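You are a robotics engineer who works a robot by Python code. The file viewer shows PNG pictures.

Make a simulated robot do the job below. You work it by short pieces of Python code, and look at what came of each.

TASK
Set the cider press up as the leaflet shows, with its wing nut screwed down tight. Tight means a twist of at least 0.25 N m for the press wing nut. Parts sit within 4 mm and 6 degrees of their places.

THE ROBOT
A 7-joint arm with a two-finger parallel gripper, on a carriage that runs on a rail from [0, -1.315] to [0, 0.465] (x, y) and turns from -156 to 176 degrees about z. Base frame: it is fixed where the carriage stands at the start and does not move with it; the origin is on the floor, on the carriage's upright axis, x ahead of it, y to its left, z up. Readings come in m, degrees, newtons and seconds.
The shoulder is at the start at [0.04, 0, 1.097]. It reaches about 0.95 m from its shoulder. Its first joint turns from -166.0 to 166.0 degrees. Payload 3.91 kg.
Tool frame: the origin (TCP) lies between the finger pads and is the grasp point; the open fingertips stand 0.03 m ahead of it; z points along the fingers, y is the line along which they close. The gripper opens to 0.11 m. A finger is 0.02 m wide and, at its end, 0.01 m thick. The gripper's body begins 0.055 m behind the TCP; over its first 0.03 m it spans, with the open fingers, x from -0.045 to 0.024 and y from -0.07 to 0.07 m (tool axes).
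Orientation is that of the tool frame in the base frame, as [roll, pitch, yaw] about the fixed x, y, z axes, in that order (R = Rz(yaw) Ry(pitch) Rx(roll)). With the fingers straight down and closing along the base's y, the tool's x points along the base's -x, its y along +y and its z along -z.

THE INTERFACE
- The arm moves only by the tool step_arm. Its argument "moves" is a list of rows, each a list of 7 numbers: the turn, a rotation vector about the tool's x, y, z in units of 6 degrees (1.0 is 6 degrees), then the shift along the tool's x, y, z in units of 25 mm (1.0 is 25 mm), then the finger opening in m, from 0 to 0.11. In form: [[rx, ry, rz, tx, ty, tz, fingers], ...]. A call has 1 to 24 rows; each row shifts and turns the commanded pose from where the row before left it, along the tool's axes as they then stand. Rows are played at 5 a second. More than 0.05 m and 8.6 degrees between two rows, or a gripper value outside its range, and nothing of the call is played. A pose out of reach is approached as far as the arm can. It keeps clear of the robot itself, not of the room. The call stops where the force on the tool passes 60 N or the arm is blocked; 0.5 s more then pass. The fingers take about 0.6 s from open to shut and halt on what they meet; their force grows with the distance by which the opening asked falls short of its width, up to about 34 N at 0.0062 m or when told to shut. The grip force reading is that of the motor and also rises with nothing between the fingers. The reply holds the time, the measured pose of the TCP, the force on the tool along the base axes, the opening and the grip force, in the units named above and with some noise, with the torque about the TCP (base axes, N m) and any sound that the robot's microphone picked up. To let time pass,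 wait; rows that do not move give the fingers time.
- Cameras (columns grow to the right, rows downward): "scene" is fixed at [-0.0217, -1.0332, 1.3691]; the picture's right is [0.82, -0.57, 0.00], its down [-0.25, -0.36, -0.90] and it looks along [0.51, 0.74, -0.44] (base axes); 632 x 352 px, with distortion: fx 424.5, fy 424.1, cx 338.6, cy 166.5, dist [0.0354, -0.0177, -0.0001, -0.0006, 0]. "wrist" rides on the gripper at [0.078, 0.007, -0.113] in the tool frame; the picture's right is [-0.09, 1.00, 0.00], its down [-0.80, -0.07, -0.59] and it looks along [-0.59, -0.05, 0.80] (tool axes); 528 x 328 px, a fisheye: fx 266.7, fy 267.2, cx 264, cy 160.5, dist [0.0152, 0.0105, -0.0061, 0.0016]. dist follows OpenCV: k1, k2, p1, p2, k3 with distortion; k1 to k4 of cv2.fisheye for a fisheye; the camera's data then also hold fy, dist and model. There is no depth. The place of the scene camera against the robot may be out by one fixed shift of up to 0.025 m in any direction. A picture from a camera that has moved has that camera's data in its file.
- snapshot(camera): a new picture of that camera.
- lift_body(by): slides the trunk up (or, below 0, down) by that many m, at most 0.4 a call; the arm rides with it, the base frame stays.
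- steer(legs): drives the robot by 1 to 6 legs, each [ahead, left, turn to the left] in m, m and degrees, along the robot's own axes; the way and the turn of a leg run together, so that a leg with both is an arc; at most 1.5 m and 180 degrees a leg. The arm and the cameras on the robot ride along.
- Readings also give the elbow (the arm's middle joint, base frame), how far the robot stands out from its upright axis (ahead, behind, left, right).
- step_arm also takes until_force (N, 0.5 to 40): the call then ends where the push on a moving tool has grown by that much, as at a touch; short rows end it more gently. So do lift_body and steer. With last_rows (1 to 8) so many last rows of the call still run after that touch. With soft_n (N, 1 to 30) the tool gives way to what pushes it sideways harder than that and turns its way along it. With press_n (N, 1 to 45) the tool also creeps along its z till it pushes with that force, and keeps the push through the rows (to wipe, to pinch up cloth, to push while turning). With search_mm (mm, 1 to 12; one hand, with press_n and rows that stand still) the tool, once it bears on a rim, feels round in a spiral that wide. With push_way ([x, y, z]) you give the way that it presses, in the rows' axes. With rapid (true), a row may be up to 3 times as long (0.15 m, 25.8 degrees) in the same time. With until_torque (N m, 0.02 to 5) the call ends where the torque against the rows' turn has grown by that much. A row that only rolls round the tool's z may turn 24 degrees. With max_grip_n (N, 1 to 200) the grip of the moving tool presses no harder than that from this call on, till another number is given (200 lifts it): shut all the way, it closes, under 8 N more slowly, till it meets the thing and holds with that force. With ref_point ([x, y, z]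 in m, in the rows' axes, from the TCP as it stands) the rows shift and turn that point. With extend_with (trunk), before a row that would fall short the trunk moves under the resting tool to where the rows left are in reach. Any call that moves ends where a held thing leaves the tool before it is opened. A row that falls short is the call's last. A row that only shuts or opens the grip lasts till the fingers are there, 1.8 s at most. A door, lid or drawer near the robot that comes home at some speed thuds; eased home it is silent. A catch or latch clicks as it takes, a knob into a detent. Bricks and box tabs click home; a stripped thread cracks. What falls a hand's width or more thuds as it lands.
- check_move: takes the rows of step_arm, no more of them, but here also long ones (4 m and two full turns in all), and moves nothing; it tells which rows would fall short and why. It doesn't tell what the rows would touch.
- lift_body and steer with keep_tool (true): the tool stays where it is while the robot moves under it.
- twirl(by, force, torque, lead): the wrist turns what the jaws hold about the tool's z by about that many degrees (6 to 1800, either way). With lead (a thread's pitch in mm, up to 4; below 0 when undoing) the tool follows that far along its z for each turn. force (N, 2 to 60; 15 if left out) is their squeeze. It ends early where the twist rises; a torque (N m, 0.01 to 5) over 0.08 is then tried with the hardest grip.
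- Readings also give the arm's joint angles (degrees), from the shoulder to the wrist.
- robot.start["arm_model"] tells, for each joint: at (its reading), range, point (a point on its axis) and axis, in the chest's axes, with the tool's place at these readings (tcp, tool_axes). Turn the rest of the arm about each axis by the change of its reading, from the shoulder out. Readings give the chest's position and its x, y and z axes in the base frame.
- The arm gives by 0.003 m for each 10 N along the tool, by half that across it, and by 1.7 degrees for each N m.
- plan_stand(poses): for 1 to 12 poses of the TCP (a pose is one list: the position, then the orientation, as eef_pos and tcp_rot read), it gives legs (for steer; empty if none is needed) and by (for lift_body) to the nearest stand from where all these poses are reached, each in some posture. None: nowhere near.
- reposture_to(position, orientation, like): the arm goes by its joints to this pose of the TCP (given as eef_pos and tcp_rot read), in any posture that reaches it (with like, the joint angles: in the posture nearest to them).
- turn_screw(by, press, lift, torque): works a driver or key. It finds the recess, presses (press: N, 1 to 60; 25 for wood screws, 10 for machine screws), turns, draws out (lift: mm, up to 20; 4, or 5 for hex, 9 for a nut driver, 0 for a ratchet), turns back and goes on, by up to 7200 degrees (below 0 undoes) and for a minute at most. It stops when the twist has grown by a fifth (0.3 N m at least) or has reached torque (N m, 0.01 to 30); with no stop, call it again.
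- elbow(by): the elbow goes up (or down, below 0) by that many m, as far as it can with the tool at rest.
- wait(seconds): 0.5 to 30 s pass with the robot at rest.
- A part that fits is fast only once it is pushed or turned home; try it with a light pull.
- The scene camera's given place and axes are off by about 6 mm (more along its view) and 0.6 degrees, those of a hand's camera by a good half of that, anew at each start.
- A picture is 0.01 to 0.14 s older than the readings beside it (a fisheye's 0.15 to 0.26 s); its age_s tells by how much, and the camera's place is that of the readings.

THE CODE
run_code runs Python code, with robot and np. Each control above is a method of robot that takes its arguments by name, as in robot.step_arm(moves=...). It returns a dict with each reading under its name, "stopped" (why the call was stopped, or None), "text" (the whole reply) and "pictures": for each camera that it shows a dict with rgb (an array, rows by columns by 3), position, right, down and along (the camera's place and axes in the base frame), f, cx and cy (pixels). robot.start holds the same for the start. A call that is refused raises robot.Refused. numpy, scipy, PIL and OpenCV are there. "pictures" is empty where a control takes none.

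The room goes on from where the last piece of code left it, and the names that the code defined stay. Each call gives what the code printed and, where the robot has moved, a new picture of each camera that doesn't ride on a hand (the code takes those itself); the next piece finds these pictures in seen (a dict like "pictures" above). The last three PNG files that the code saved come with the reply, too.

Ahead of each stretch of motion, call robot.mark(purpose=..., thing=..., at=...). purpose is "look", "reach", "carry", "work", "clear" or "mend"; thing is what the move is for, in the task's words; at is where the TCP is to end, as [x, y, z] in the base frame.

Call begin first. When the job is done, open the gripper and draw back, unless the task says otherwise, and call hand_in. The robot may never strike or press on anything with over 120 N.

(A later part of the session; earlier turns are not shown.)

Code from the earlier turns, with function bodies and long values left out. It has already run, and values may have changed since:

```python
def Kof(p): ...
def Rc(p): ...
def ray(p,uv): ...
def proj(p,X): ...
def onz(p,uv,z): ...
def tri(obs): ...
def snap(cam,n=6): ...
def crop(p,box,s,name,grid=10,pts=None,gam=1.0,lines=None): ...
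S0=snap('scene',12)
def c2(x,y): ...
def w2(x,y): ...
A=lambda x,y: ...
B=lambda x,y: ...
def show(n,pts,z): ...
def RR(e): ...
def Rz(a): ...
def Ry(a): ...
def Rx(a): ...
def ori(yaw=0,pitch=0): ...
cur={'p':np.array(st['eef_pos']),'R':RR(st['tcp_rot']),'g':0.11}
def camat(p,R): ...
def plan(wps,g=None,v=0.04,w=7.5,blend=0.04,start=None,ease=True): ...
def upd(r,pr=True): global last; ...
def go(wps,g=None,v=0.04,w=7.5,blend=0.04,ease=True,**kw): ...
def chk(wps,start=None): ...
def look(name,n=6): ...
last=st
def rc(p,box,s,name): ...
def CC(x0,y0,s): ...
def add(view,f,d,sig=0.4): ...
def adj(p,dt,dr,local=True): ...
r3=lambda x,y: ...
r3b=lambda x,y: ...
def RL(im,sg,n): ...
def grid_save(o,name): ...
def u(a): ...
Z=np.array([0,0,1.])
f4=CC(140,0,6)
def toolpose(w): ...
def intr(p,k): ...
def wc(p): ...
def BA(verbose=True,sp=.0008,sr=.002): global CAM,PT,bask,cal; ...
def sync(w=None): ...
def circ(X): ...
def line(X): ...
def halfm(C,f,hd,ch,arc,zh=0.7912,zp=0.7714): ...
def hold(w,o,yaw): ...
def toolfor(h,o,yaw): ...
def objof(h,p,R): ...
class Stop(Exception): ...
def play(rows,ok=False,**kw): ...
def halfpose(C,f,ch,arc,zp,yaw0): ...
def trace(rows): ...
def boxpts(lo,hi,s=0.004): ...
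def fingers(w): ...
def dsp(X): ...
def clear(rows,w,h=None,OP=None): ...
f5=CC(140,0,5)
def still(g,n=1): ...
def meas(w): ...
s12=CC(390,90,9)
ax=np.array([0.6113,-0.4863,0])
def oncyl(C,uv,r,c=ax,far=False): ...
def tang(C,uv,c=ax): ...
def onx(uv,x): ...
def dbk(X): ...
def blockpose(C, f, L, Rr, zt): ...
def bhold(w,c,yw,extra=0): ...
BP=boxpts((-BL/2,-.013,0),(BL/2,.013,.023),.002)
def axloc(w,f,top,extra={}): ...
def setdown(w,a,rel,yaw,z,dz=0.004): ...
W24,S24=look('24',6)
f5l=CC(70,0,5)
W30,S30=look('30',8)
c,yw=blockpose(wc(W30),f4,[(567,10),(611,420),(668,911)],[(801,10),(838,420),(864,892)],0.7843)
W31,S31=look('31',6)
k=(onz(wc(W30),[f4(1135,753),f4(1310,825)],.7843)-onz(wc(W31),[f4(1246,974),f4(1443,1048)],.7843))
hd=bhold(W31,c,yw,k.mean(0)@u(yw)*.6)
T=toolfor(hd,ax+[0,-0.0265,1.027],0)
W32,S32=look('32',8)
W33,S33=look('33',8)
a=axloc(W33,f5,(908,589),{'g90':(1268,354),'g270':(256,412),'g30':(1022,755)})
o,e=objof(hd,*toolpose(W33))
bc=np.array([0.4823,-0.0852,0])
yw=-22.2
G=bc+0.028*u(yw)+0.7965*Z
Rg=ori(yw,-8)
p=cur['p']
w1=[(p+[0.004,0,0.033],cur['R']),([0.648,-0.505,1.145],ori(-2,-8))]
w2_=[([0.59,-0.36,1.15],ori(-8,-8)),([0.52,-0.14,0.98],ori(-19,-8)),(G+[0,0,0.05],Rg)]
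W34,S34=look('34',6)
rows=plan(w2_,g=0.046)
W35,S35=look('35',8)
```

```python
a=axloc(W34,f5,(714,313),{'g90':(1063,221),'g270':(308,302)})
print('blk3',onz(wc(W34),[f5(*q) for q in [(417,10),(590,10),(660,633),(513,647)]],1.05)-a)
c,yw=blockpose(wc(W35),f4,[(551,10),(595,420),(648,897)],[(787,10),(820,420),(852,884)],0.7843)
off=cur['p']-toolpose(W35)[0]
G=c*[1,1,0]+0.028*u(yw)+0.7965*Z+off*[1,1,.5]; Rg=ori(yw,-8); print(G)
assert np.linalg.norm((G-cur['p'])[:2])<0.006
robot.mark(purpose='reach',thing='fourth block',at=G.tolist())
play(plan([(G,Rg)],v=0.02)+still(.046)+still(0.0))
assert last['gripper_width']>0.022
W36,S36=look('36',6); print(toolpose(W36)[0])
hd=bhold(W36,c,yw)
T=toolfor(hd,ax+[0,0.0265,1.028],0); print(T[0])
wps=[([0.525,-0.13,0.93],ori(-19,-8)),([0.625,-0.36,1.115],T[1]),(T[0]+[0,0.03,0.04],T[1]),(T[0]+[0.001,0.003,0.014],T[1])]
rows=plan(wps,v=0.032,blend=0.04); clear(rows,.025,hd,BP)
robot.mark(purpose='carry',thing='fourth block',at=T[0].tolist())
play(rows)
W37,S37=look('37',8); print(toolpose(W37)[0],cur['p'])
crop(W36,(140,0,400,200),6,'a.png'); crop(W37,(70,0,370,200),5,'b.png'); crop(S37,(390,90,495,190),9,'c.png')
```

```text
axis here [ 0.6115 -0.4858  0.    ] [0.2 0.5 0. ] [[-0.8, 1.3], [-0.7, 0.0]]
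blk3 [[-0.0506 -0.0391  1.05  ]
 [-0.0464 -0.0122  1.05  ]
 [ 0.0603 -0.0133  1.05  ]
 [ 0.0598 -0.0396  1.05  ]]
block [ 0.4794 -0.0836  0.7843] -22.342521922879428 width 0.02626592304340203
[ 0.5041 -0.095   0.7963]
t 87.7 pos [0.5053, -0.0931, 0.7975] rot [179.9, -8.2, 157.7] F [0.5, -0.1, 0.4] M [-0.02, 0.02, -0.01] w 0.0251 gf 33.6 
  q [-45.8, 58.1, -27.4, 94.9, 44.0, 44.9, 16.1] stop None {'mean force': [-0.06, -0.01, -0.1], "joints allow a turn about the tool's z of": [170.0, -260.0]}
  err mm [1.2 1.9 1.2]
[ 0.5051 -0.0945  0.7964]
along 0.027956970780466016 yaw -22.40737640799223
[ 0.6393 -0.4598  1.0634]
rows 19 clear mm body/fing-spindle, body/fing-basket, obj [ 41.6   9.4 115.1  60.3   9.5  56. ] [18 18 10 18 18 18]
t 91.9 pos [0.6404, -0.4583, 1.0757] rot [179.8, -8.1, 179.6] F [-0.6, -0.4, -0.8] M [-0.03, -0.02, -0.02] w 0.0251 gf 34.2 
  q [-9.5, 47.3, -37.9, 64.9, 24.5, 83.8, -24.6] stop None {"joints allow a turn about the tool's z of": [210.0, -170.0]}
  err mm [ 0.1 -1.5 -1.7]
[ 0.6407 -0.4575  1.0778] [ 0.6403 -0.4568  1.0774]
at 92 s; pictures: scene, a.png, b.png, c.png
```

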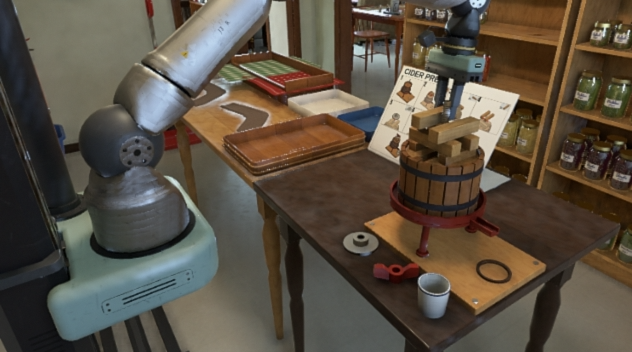

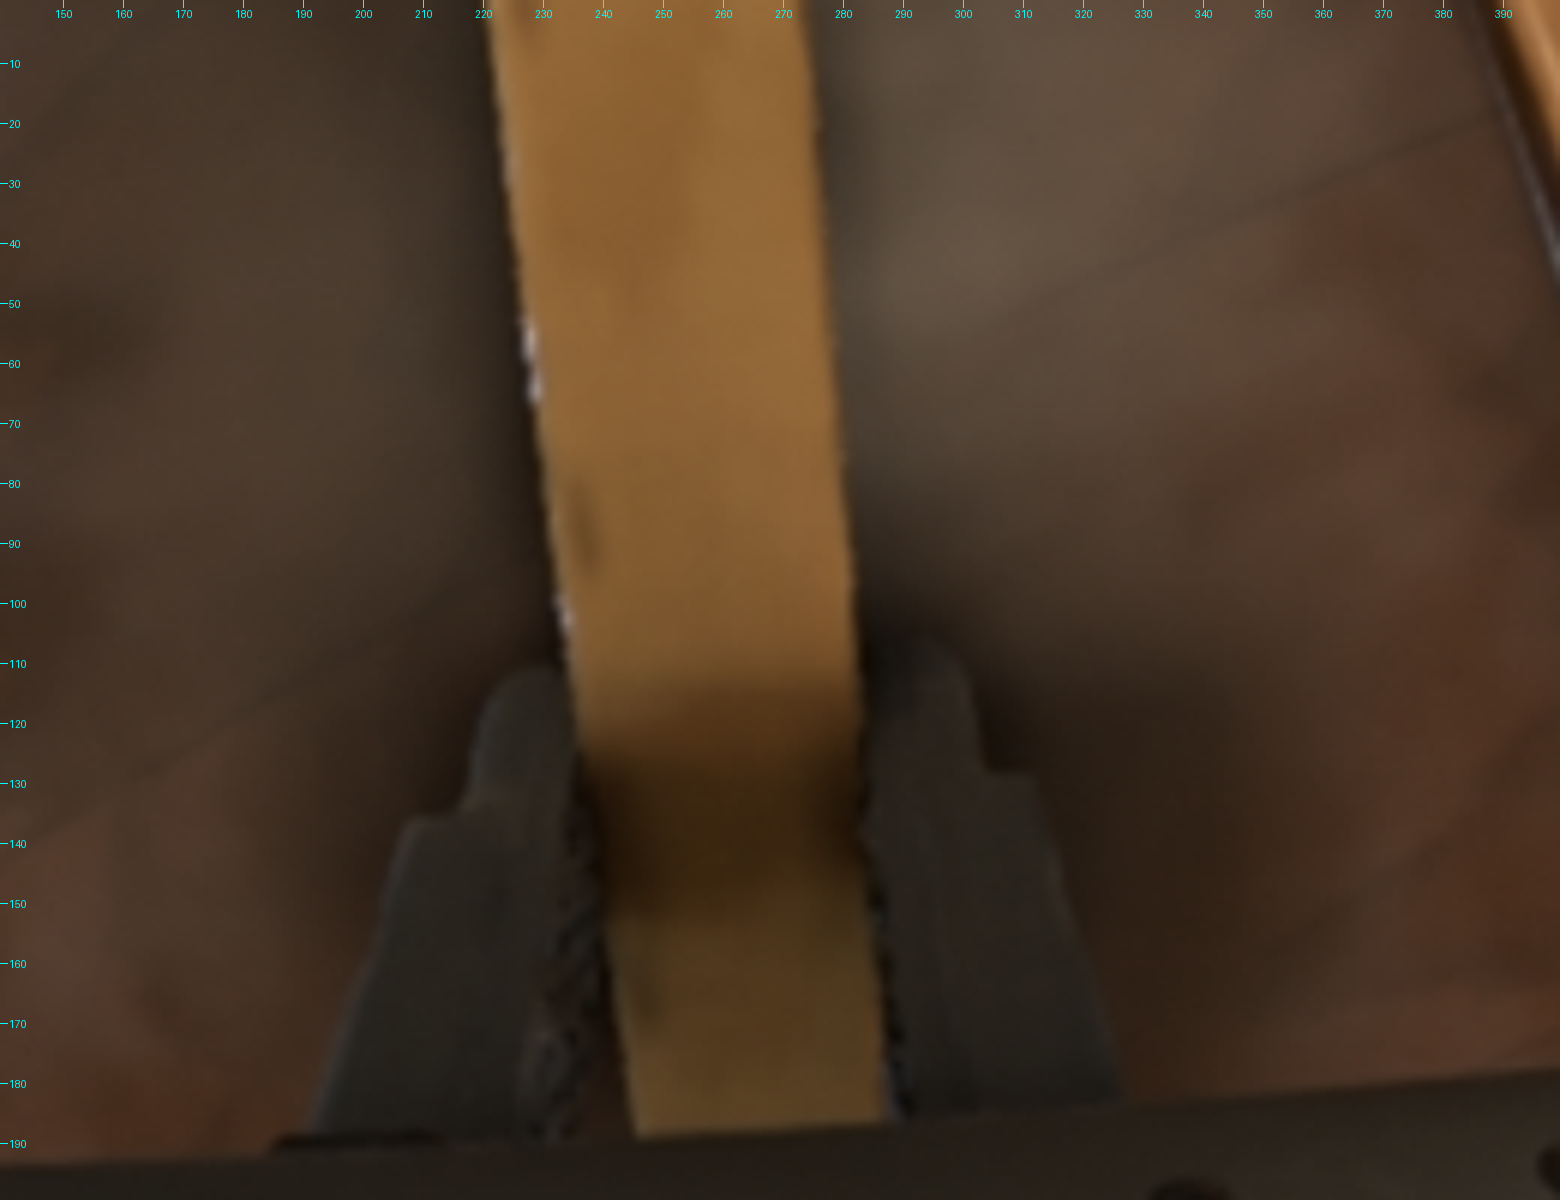

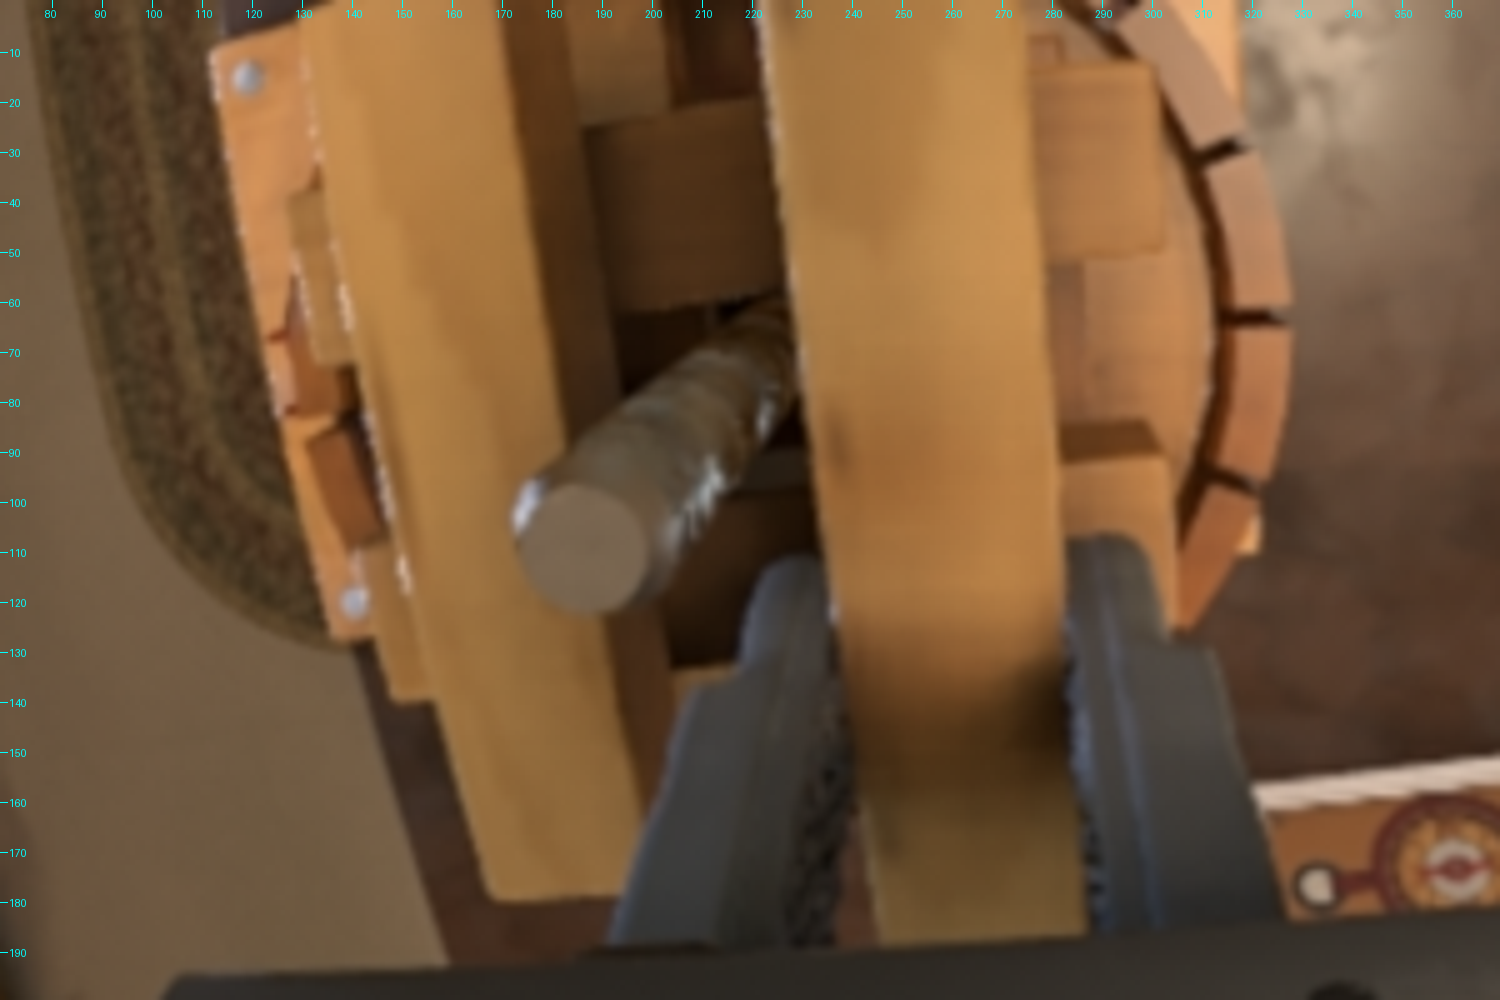

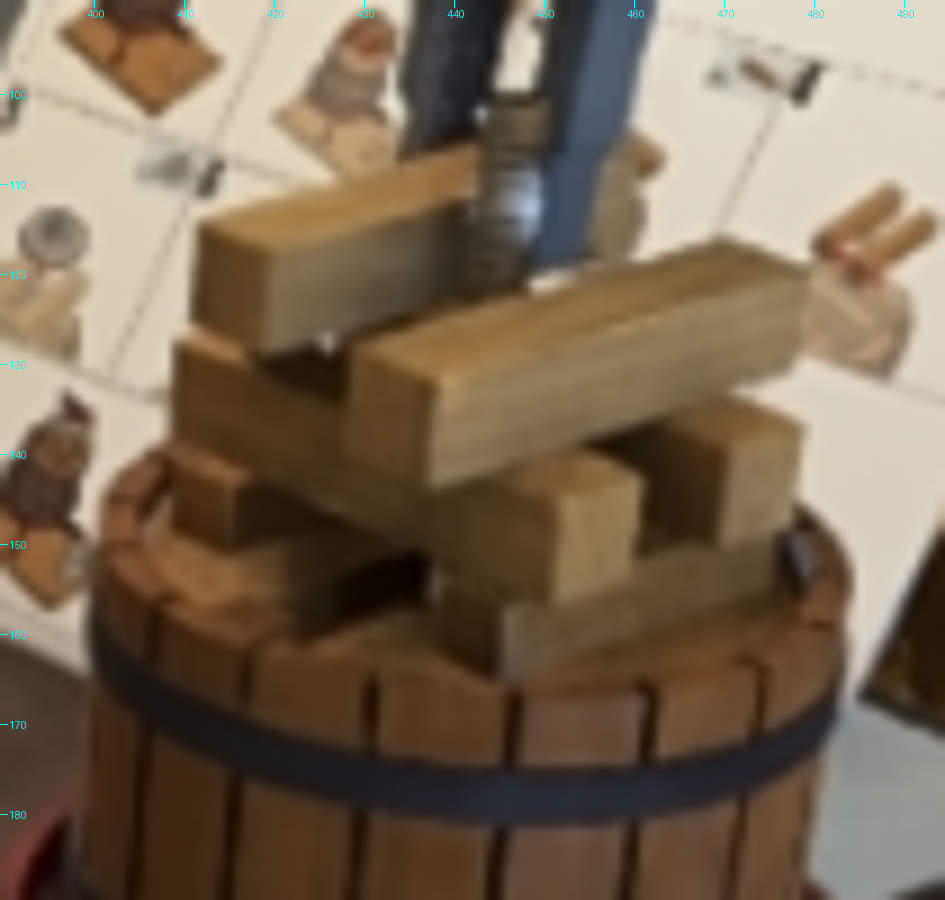

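```python
k=(onz(wc(W35),f4(617,392),.7843)-onz(wc(W36),f4(586,533),.7843))@u(yw); print('knot',k)
hd=bhold(W36,c,yw,k*.6)
a=axloc(W37,f5l,(582,549),{'g90':(1262,318),'g110':(1224,153),'g70':(1238,484)})
setdown(W37,a,(0.0003,0.0265),0,1.028)
W38,S38=look('38',8); print(sync(W38))
crop(W38,(70,0,370,200),5,'a.png')
crop(S0,(338,225,422,290),16,'b.png',grid=5)
crop(W24,(160,0,225,110),11,'c.png',grid=5)
print(PT['wh'],PT['nut'],PT['cup'],PT['ring'])
```

```text
knot -0.0015594562148822167
along 0.027021297051536684 yaw -22.40737640799223
axis here [ 0.6107 -0.4881  0.    ] [-0.6 -1.8  0. ] [[-0.9, -0.8], [-0.5, -0.9], [-0.3, -0.8]]
corr [-0.0027 -0.0042 -0.0144]
t 93.6 pos [0.6376, -0.4617, 1.0638] rot [179.8, -8.2, 179.6] F [0.3, 0.6, 0.8] M [-0.02, 0.01, -0.01] w 0.0251 gf 34.1 
  q [-9.2, 47.4, -37.6, 66.6, 24.3, 82.0, -25.3] stop stopped in row 6: the force on the tool changed by as much as was asked; the commanded pose now lies on the row's line, as far along as the tool got {"joints allow a turn about the tool's z of": [210.0, -170.0], 'stopped in row 6': "the force on the tool changed by as much as was asked; the commanded pose now lies on the row's line, as far along as the tool got"}
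(array([ 0.6381, -0.4615,  1.0655]), array([179.7693,  -8.1969, 179.7521]))
[ 0.4597 -0.4118  0.7807] [ 0.4505 -0.5413  0.7803] [ 0.4506 -0.6414  0.8181] [ 0.6109 -0.6536  0.7781]
at 94 s; pictures: scene, a.png, b.png, c.png
```

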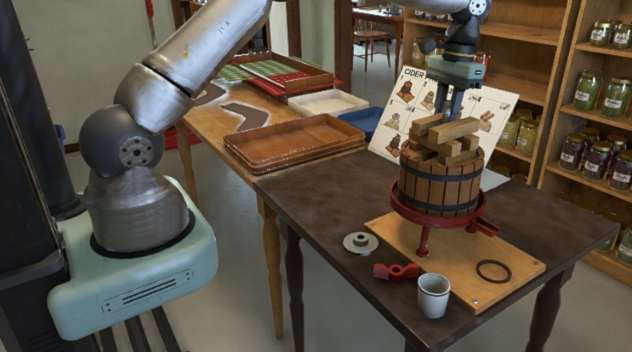

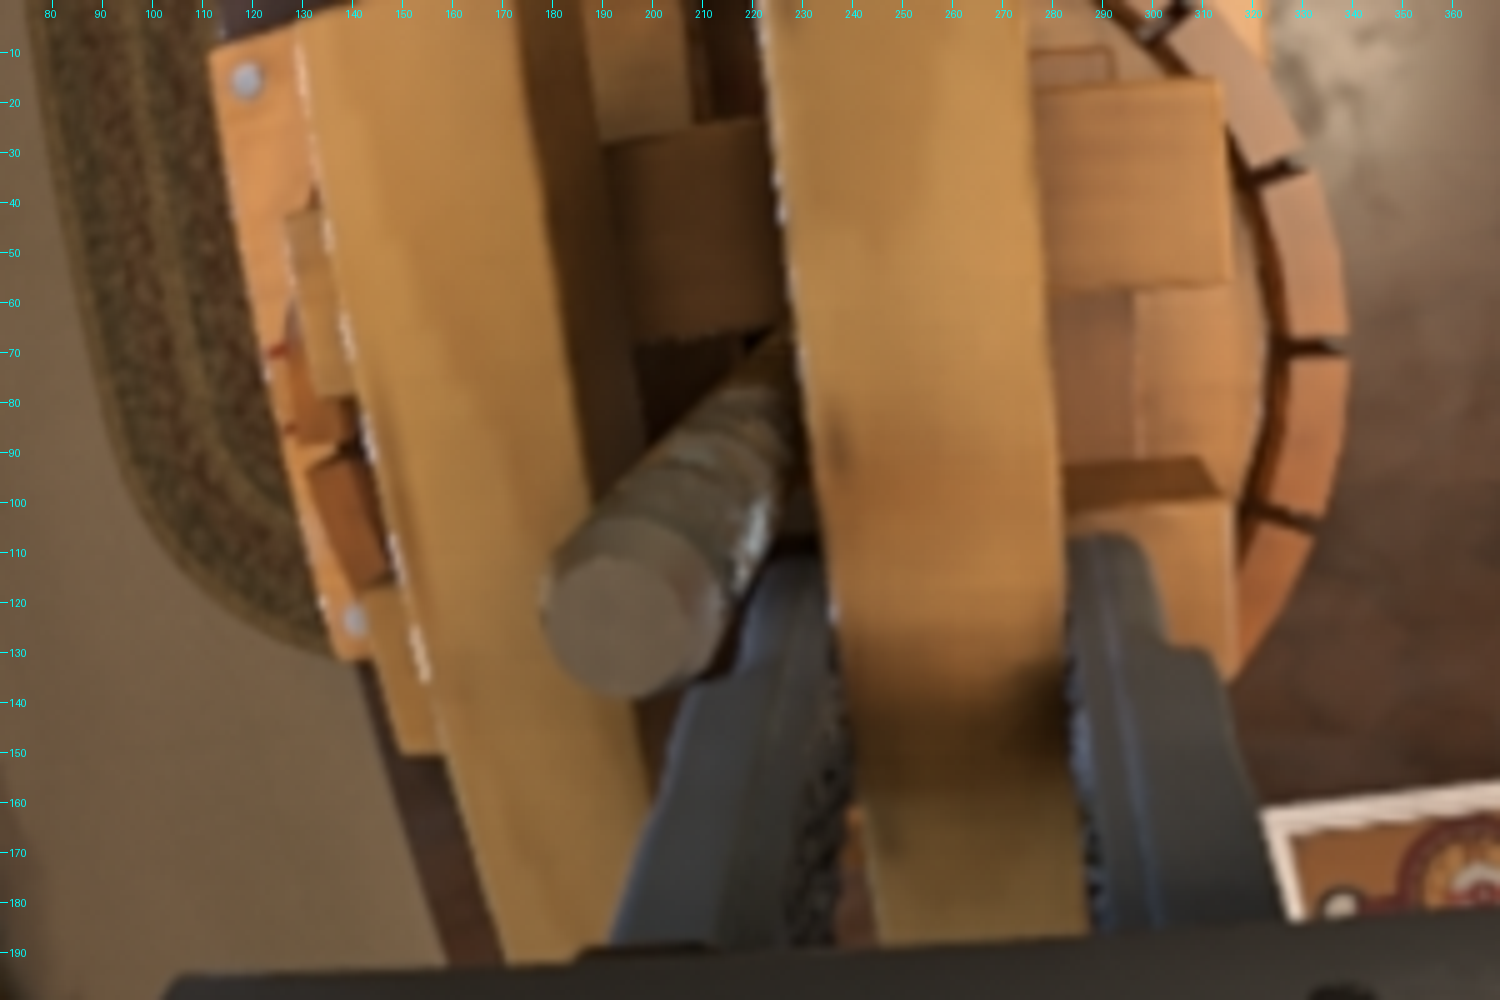

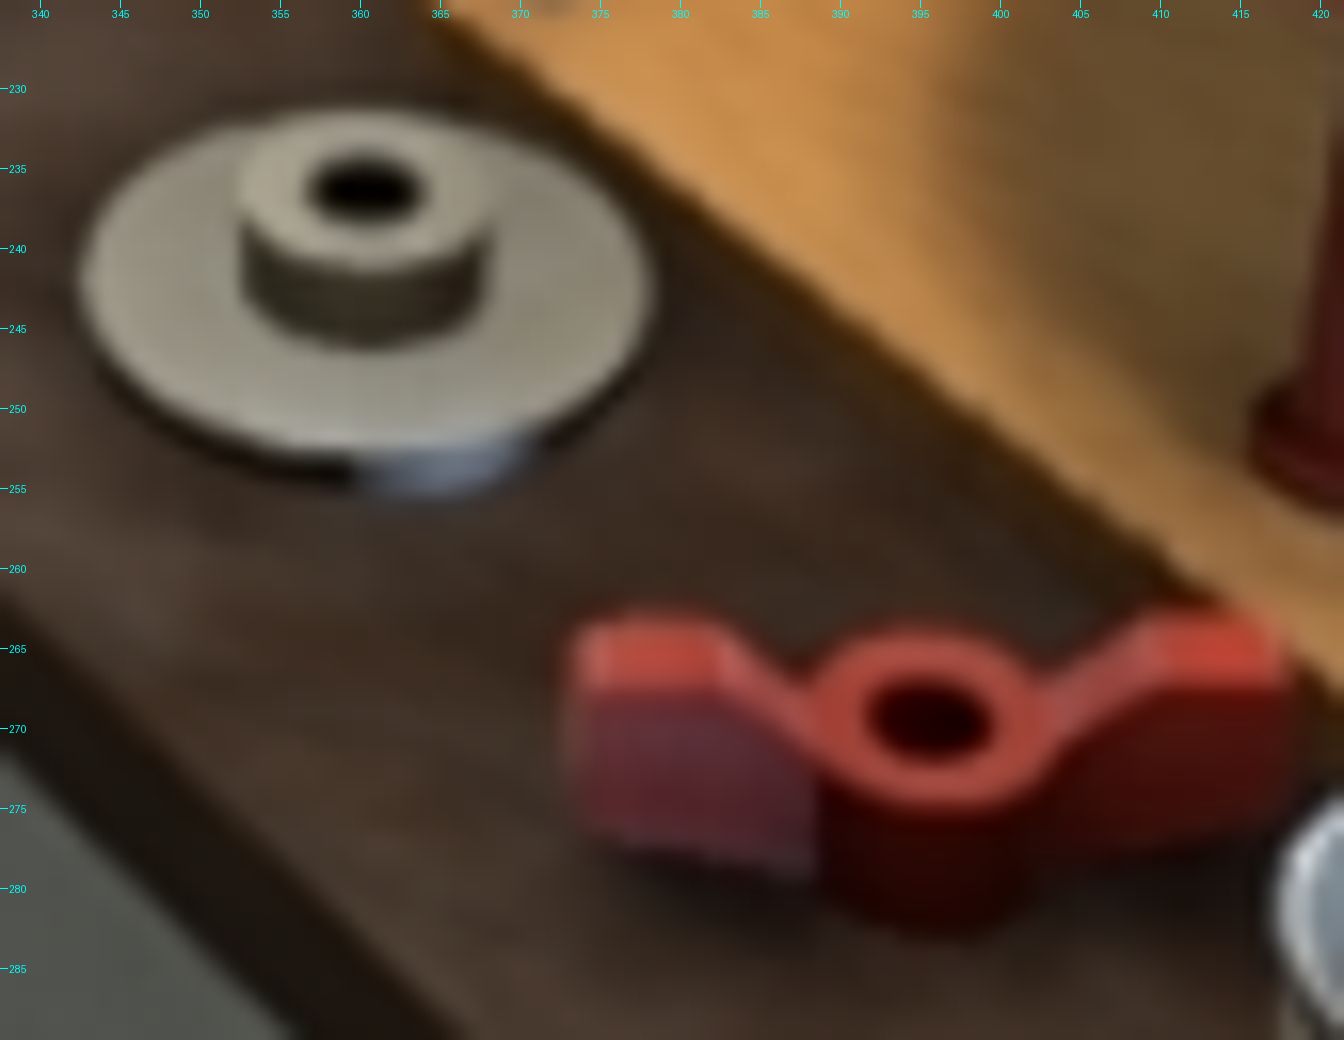

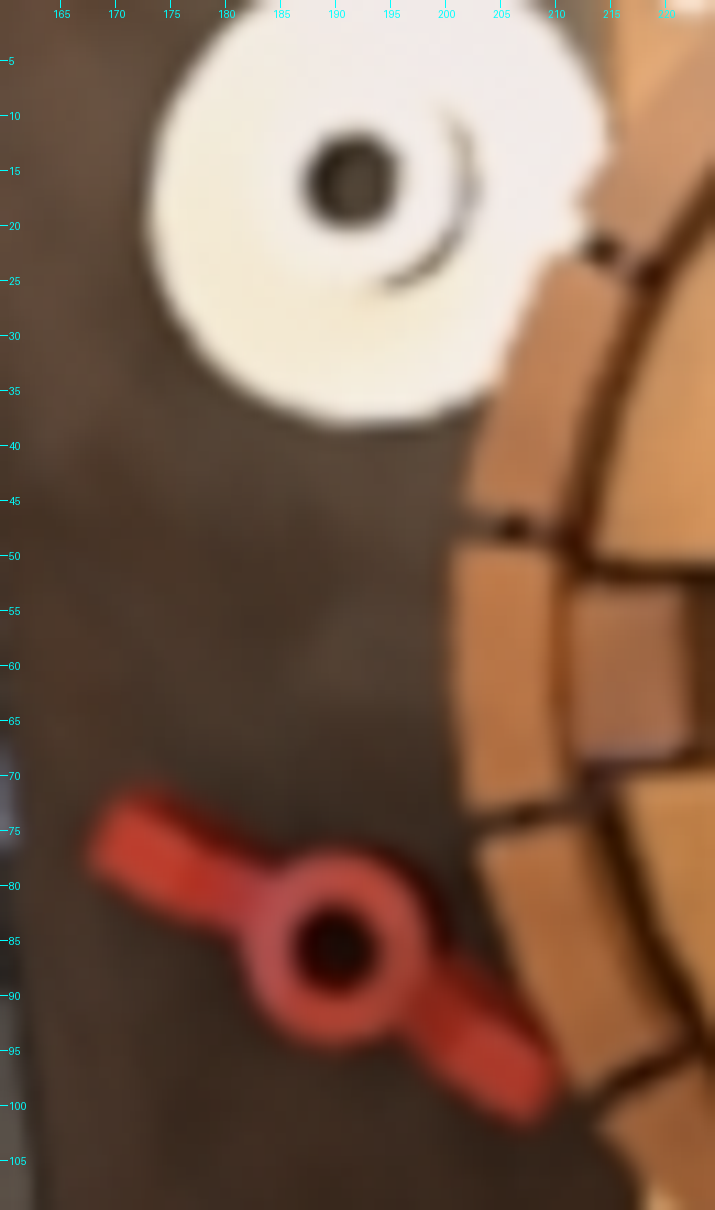

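```python
a=axloc(W38,f5l,(617,627),{'g90':(1320,347),'g110':(1280,172),'g70':(1290,521)})
o,e=objof(hd,*toolpose(W38)); print(o-a,e)
assert abs(o[0]-a[0])<.002 and abs(o[1]-a[1]-.0265)<.002
BODY=np.r_[boxpts((-.024,-.063,-.11),(.024,.063,-.052)),boxpts((-.047,-.03,-.115),(-.02,.03,-.06)),boxpts((.055,-.02,-.15),(.105,.03,-.098),.006),np.array([[.042*np.cos(t),.042*np.sin(t),z] for t in np.arange(0,6.28,.2) for z in np.arange(-.25,-.105,.01)])]
G=np.array([0.4597,-0.4118,0.800]); Rg=ori(-15,0)
p=cur['p']
w1=[(p+[0.004,0,0.033],cur['R']),([0.635,-0.452,1.145],ori(-2,-7))]
w2_=[([0.47,-0.405,1.15],ori(-10,-2)),([0.445,-0.405,1.0],Rg),(G+[-0.003,0.001,0.04],Rg)]
robot.mark(purpose='clear',thing='fourth block',at=w1[-1][0])
play(still(.035)+plan(w1,g=.035,v=.035))
W39,S39=look('39',6)
rows=plan(w2_,g=0.055); clear(plan(w2_+[(G,Rg)]),.055)
robot.mark(purpose='reach',thing='pressure plate (washer)',at=G.tolist())
play(rows)
W40,S40=look('40',8); print(toolpose(W40)[0],cur['p'])
crop(W39,(70,0,370,200),5,'a.png'); crop(W40,(140,0,400,200),6,'b.png'); crop(S40,(390,90,495,190),9,'c.png')
```

```text
axis here [ 0.6118 -0.4863  0.    ] [0.5 0.  0. ] [[-0.4, 1.7], [-0.3, 1.2], [0.2, 1.3]]
[-0.0007  0.025   1.0301] [ 0.1172  0.0114 -0.2807]
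t 95.3 pos [0.6336, -0.4507, 1.146] rot [-179.6, -7.3, 177.8] F [-0.2, 0.6, 0.0] M [0.01, 0.0, 0.03] w 0.0347 gf 0.1 
  q [-9.4, 43.1, -38.3, 60.1, 22.3, 90.9, -21.0] stop None {"joints allow a turn about the tool's z of": [210.0, -170.0]}
  err mm [-1.4  1.3  1. ]
rows 15 clear mm body/fing-spindle, body/fing-basket, obj [104.6  23.9  14.7  50.7] [ 1  0 14 14]
t 98.6 pos [0.4561, -0.41, 0.839] rot [-179.6, -0.3, 165.4] F [0.4, 1.1, 0.1] M [0.04, 0.01, 0.0] w 0.055 gf 0.0 
  q [-12.7, 41.3, -24.9, 122.1, 40.1, 24.9, -29.3] stop None {"joints allow a turn about the tool's z of": [230.0, -240.0]}
  err mm [-0.6  0.8 -1. ]
[ 0.4574 -0.4107  0.8387] [ 0.4567 -0.4108  0.84  ]
at 99 s; pictures: scene, a.png, b.png, c.png
```

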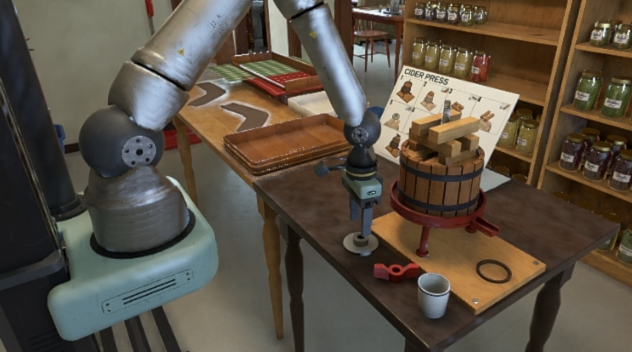

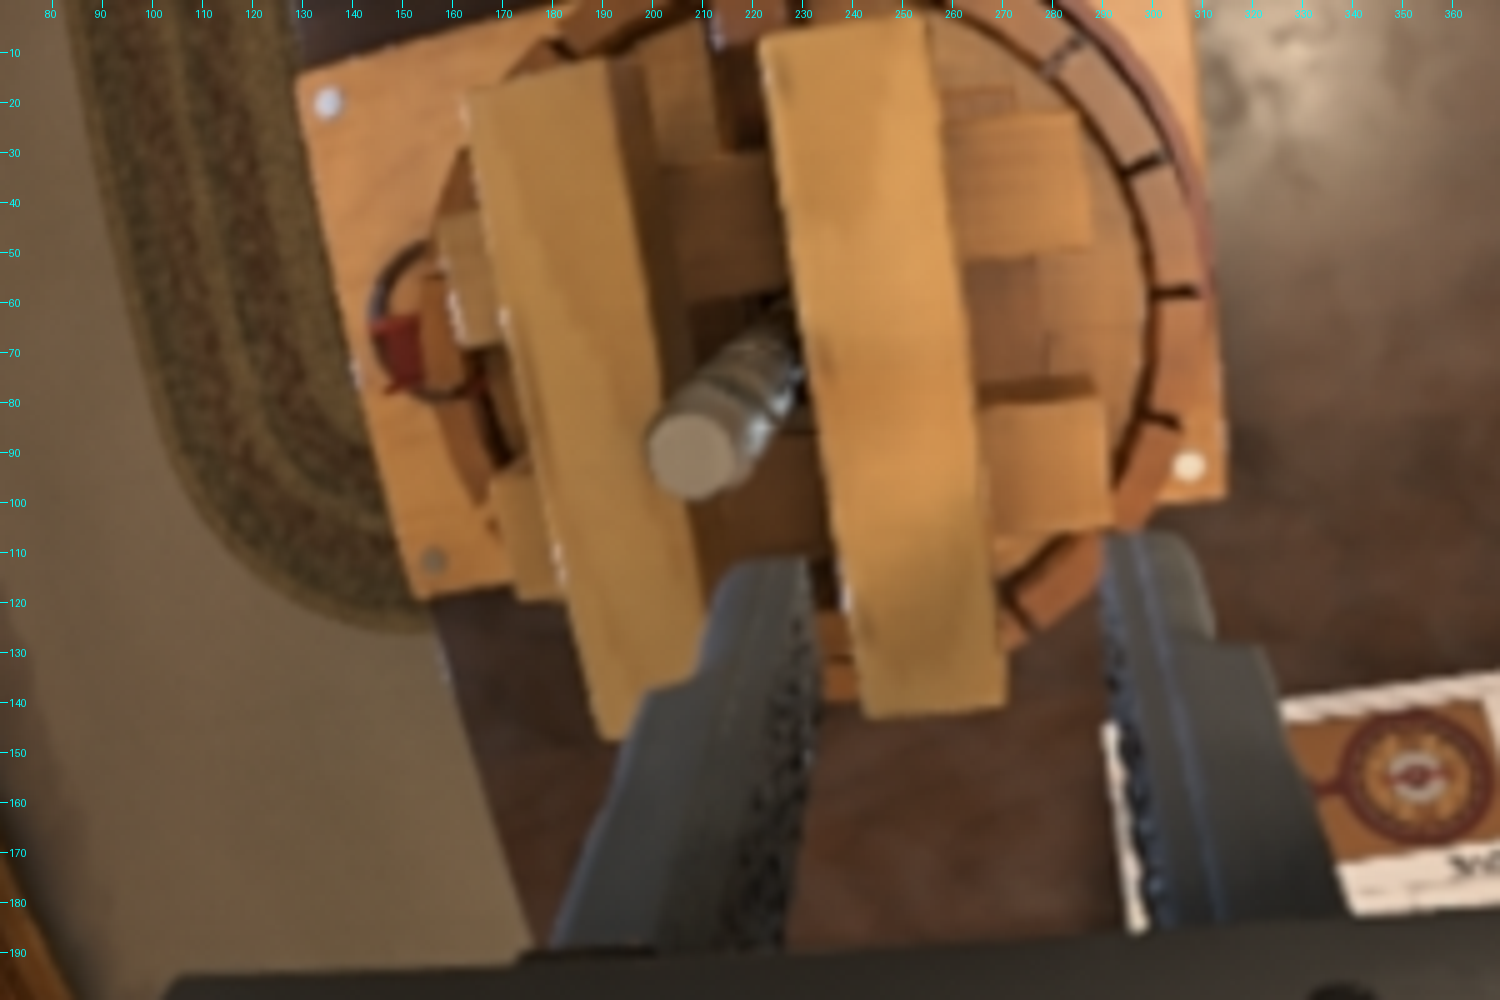

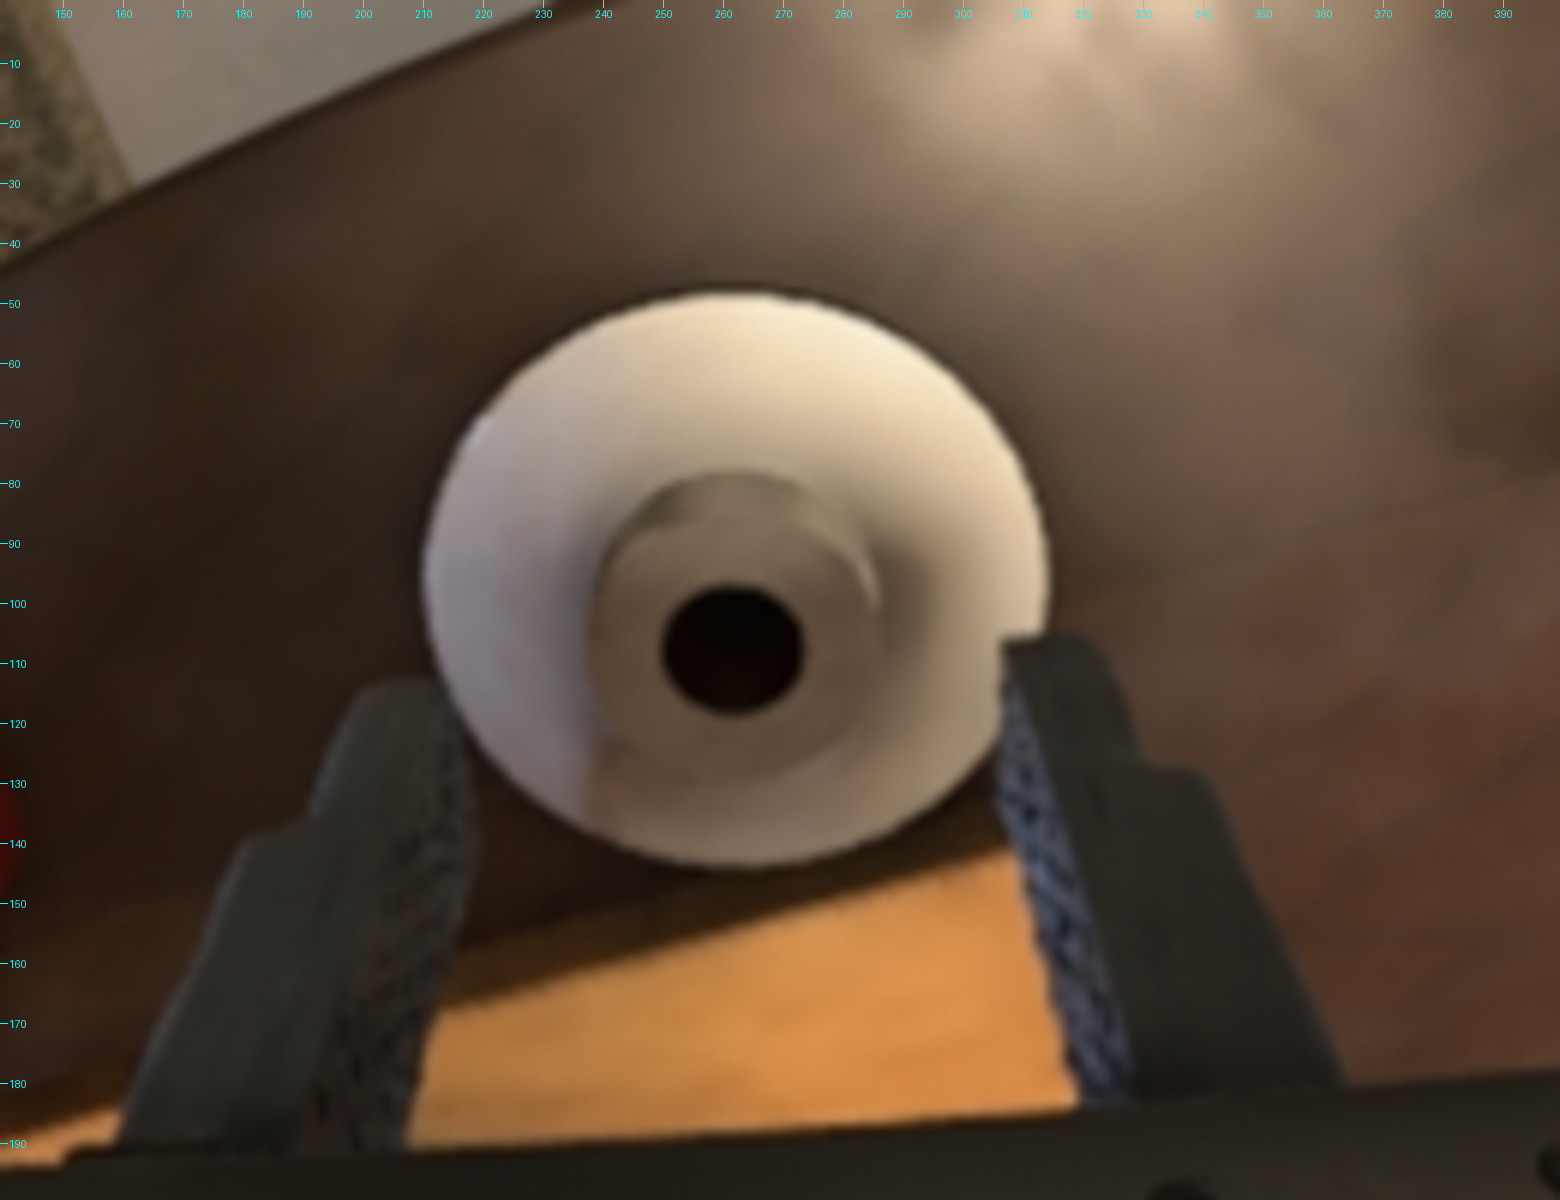

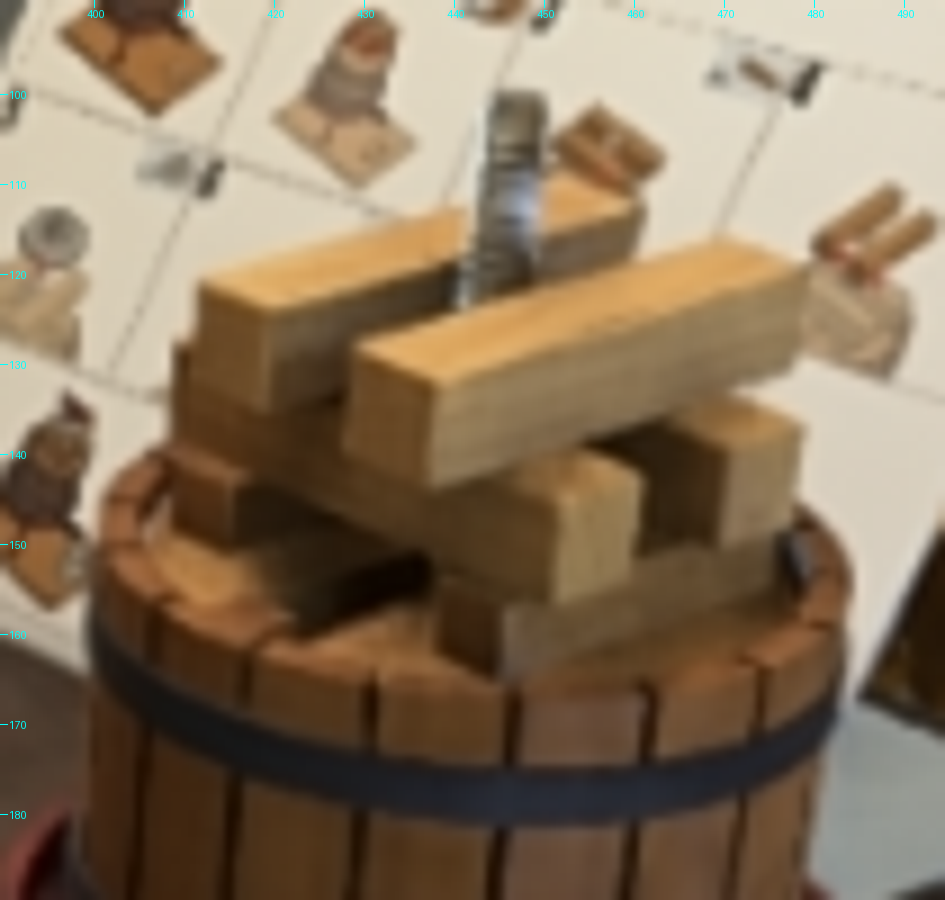

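```python
a=axloc(W39,f5l,(692,457),{'g90':(1178,292),'g110':(1146,164),'g70':(1167,421)})
for Q in ([(463,93),(607,57),(735,730),(598,743)],[(759,38),(925,14),(1008,706),(865,718)]):
    X=onz(wc(W39),[f5l(*q) for q in Q],1.0505)-a; print(X.mean(0),X[:,:2].round(4).tolist())
for q,s_ in [((463,93),(438,380)),((607,57),(353,346)),((759,38),(270,308)),((925,14),(199,283)),((598,743),(812,270))]: print(tri([(wc(W39),f5l(*q)),(CAM['S'],s12(*s_))]))
C=wc(W40)
hole=circ(onz(C,[f4(*q) for q in [(662,650),(733,584),(805,648),(735,716)]],.7807)); print(hole)
for z in (.765,.766,.767,.768): print(z,circ(onz(C,[f4(*q) for q in [(421,580),(515,375),(735,291),(960,377),(1049,575),(930,808),(750,869),(540,802)]],z)))
off=cur['p']-meas(W40)
G=np.array([hole[0][0],hole[0][1],0.7995])+(cur['p']-toolpose(W40)[0])*[1,1,.5]; Rg=cur['R']@toolpose(W40)[1].T@ori(-14.6,0); print(G)
assert np.linalg.norm((G-cur['p'])[:2])<0.007
robot.mark(purpose='reach',thing='pressure plate (washer)',at=G.tolist())
play(plan([(G,Rg)],v=0.018)+still(.055)+still(0.0))
W41,S41=look('41',8); print(toolpose(W41)[0])
crop(W41,(140,0,400,200),6,'a.png')
```

```text
axis here [ 0.6128 -0.4875  0.    ] [ 1.5 -1.2  0. ] [[0.9, -0.4], [0.7, 0.2], [1.5, -0.1]]
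[-0.     -0.026   1.0505] [[-0.0603, -0.0383], [-0.0606, -0.0128], [0.0607, -0.0129], [0.0602, -0.04]]
[0.0013 0.025  1.0505] [[-0.0589, 0.012], [-0.0587, 0.0384], [0.0617, 0.0379], [0.0612, 0.0116]]
(array([ 0.5523, -0.5252,  1.0512]), [[0.3, -0.4], [0.2, -0.0]])
(array([ 0.5522, -0.5002,  1.0508]), [[0.0, -0.0], [0.0, -0.0]])
(array([ 0.5535, -0.4748,  1.0514]), [[0.6, -0.8], [0.4, 0.0]])
(array([ 0.5544, -0.4496,  1.0494]), [[-0.4, 0.5], [-0.3, -0.0]])
(array([ 0.6714, -0.5261,  1.051 ]), [[0.8, -1.4], [0.7, -0.3]])
(array([ 0.4595, -0.4118,  0.0086]), np.float64(8.654285770931525e-05))
0.765 (array([ 0.4597, -0.4118,  0.0403]), np.float64(0.0002521807398971482))
0.766 (array([ 0.4593, -0.4117,  0.0401]), np.float64(0.00025084699331389543))
0.767 (array([ 0.4589, -0.4115,  0.0399]), np.float64(0.00024951324665725))
0.768 (array([ 0.4585, -0.4114,  0.0397]), np.float64(0.00024817949998316713))
[ 0.4588 -0.4118  0.8001]
t 100.2 pos [0.4581, -0.4127, 0.7998] rot [179.8, 0.0, 164.8] F [0.2, -0.3, 0.0] M [0.11, -0.03, -0.05] w 0.0347 gf 33.5 
  q [-7.5, 45.9, -19.1, 120.7, 43.6, 20.2, -32.8] stop None {'mean force': [0.19, -0.27, 0.23], "joints allow a turn about the tool's z of": [230.0, -240.0]}
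  err mm [-0.7 -0.9 -0.3]
[ 0.4584 -0.4124  0.8001]
at 100 s; pictures: scene, a.png
```

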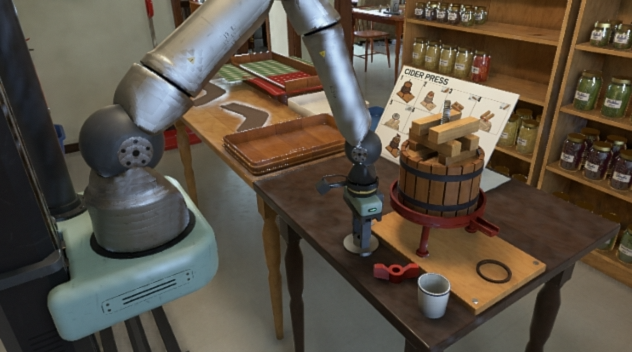

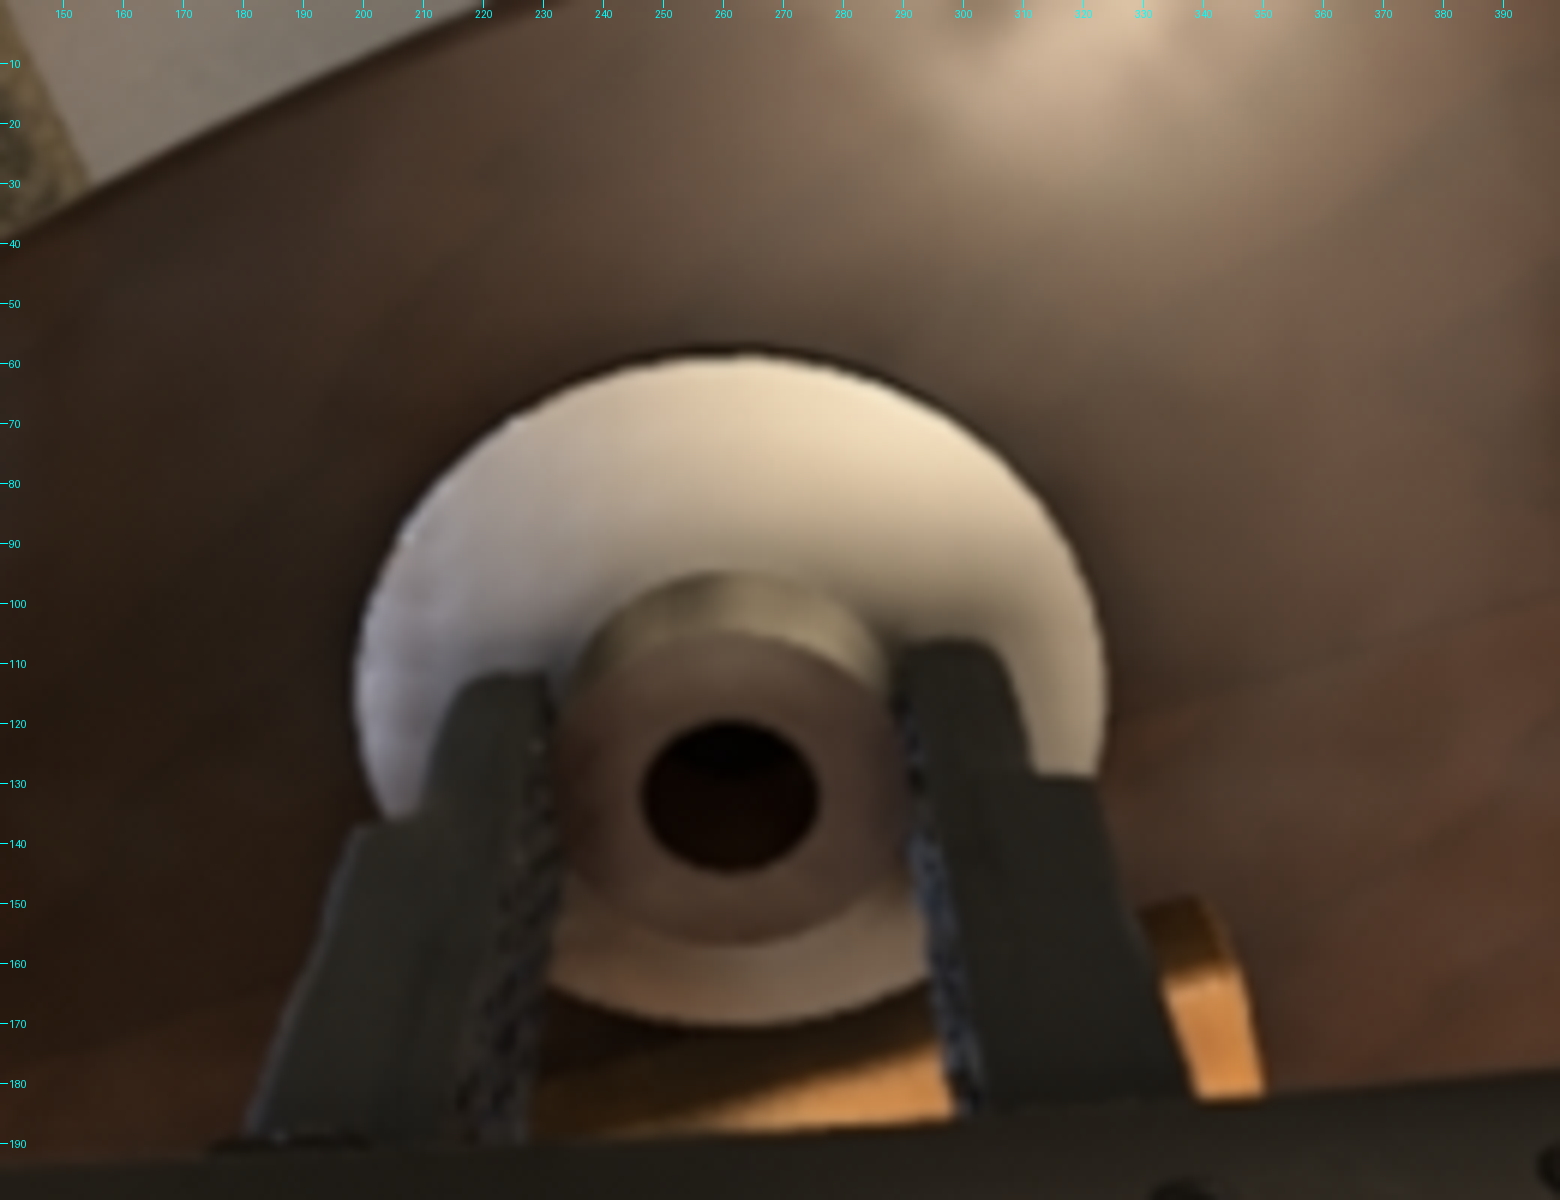

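```python
C=wc(W41)
hole=circ(onz(C,[f4(*q) for q in [(641,798),(730,718),(821,795),(732,875)]],.7807)); print(hole)
disc=circ(onz(C,[f4(*q) for q in [(353,700),(405,532),(560,395),(740,355),(950,420),(1070,550),(1108,700),(740,1028)]],.7658)); print(disc)
cc=(hole[0]+disc[0])/2
hd=hold(W41,[cc[0],cc[1],0.759],-15); print(hd[0])
T=toolfor(hd,ax+[-0.0008,0,1.0505],-15); print(T[0])
WP=np.array([[r*np.cos(t),r*np.sin(t),0] for r in np.arange(0,.0401,.004) for t in np.arange(0,6.28,.1)])
wps=[(cur['p']+[-0.008,0.003,0.06],cur['R']),([0.455,-0.41,1.04],T[1]),([0.52,-0.44,1.16],T[1]),(T[0]+[-0.01,0.004,0.066],T[1]),(T[0]+[0,0,0.05],T[1])]
rows=plan(wps,v=0.03); clear(rows,.035,hd,WP)
robot.mark(purpose='carry',thing='pressure plate (washer)',at=T[0].tolist())
play(rows)
W42,S42=look('42',8); print(toolpose(W42)[0],cur['p'])
crop(W42,(110,0,410,200),5,'a.png'); crop(S42,(400,50,495,150),11,'b.png',grid=5)
```

```text
(array([ 0.4588, -0.4122,  0.0088]), np.float64(3.735200100062064e-05))
(array([ 0.459 , -0.4123,  0.04  ]), np.float64(0.00031792066778621453))
[-0.0004  0.      0.0411]
[ 0.61   -0.4864  1.0916]
rows 18 clear mm body/fing-spindle, body/fing-basket, obj [102.6  23.1  16.3  52.1   9.5  25.8] [17 17  0  0 17  0]
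t 104.3 pos [0.609, -0.4862, 1.1424] rot [179.8, 0.0, 164.8] F [-0.5, -0.1, -3.5] M [0.01, 0.01, 0.01] w 0.0348 gf 33.9 
  q [-11.5, 36.5, -42.2, 73.5, 24.2, 78.8, -14.5] stop None {"joints allow a turn about the tool's z of": [210.0, -170.0]}
  err mm [-1.   0.2  0.8]
[ 0.6103 -0.4865  1.1439] [ 0.61   -0.4864  1.1416]
at 104 s; pictures: scene, a.png, b.png
```

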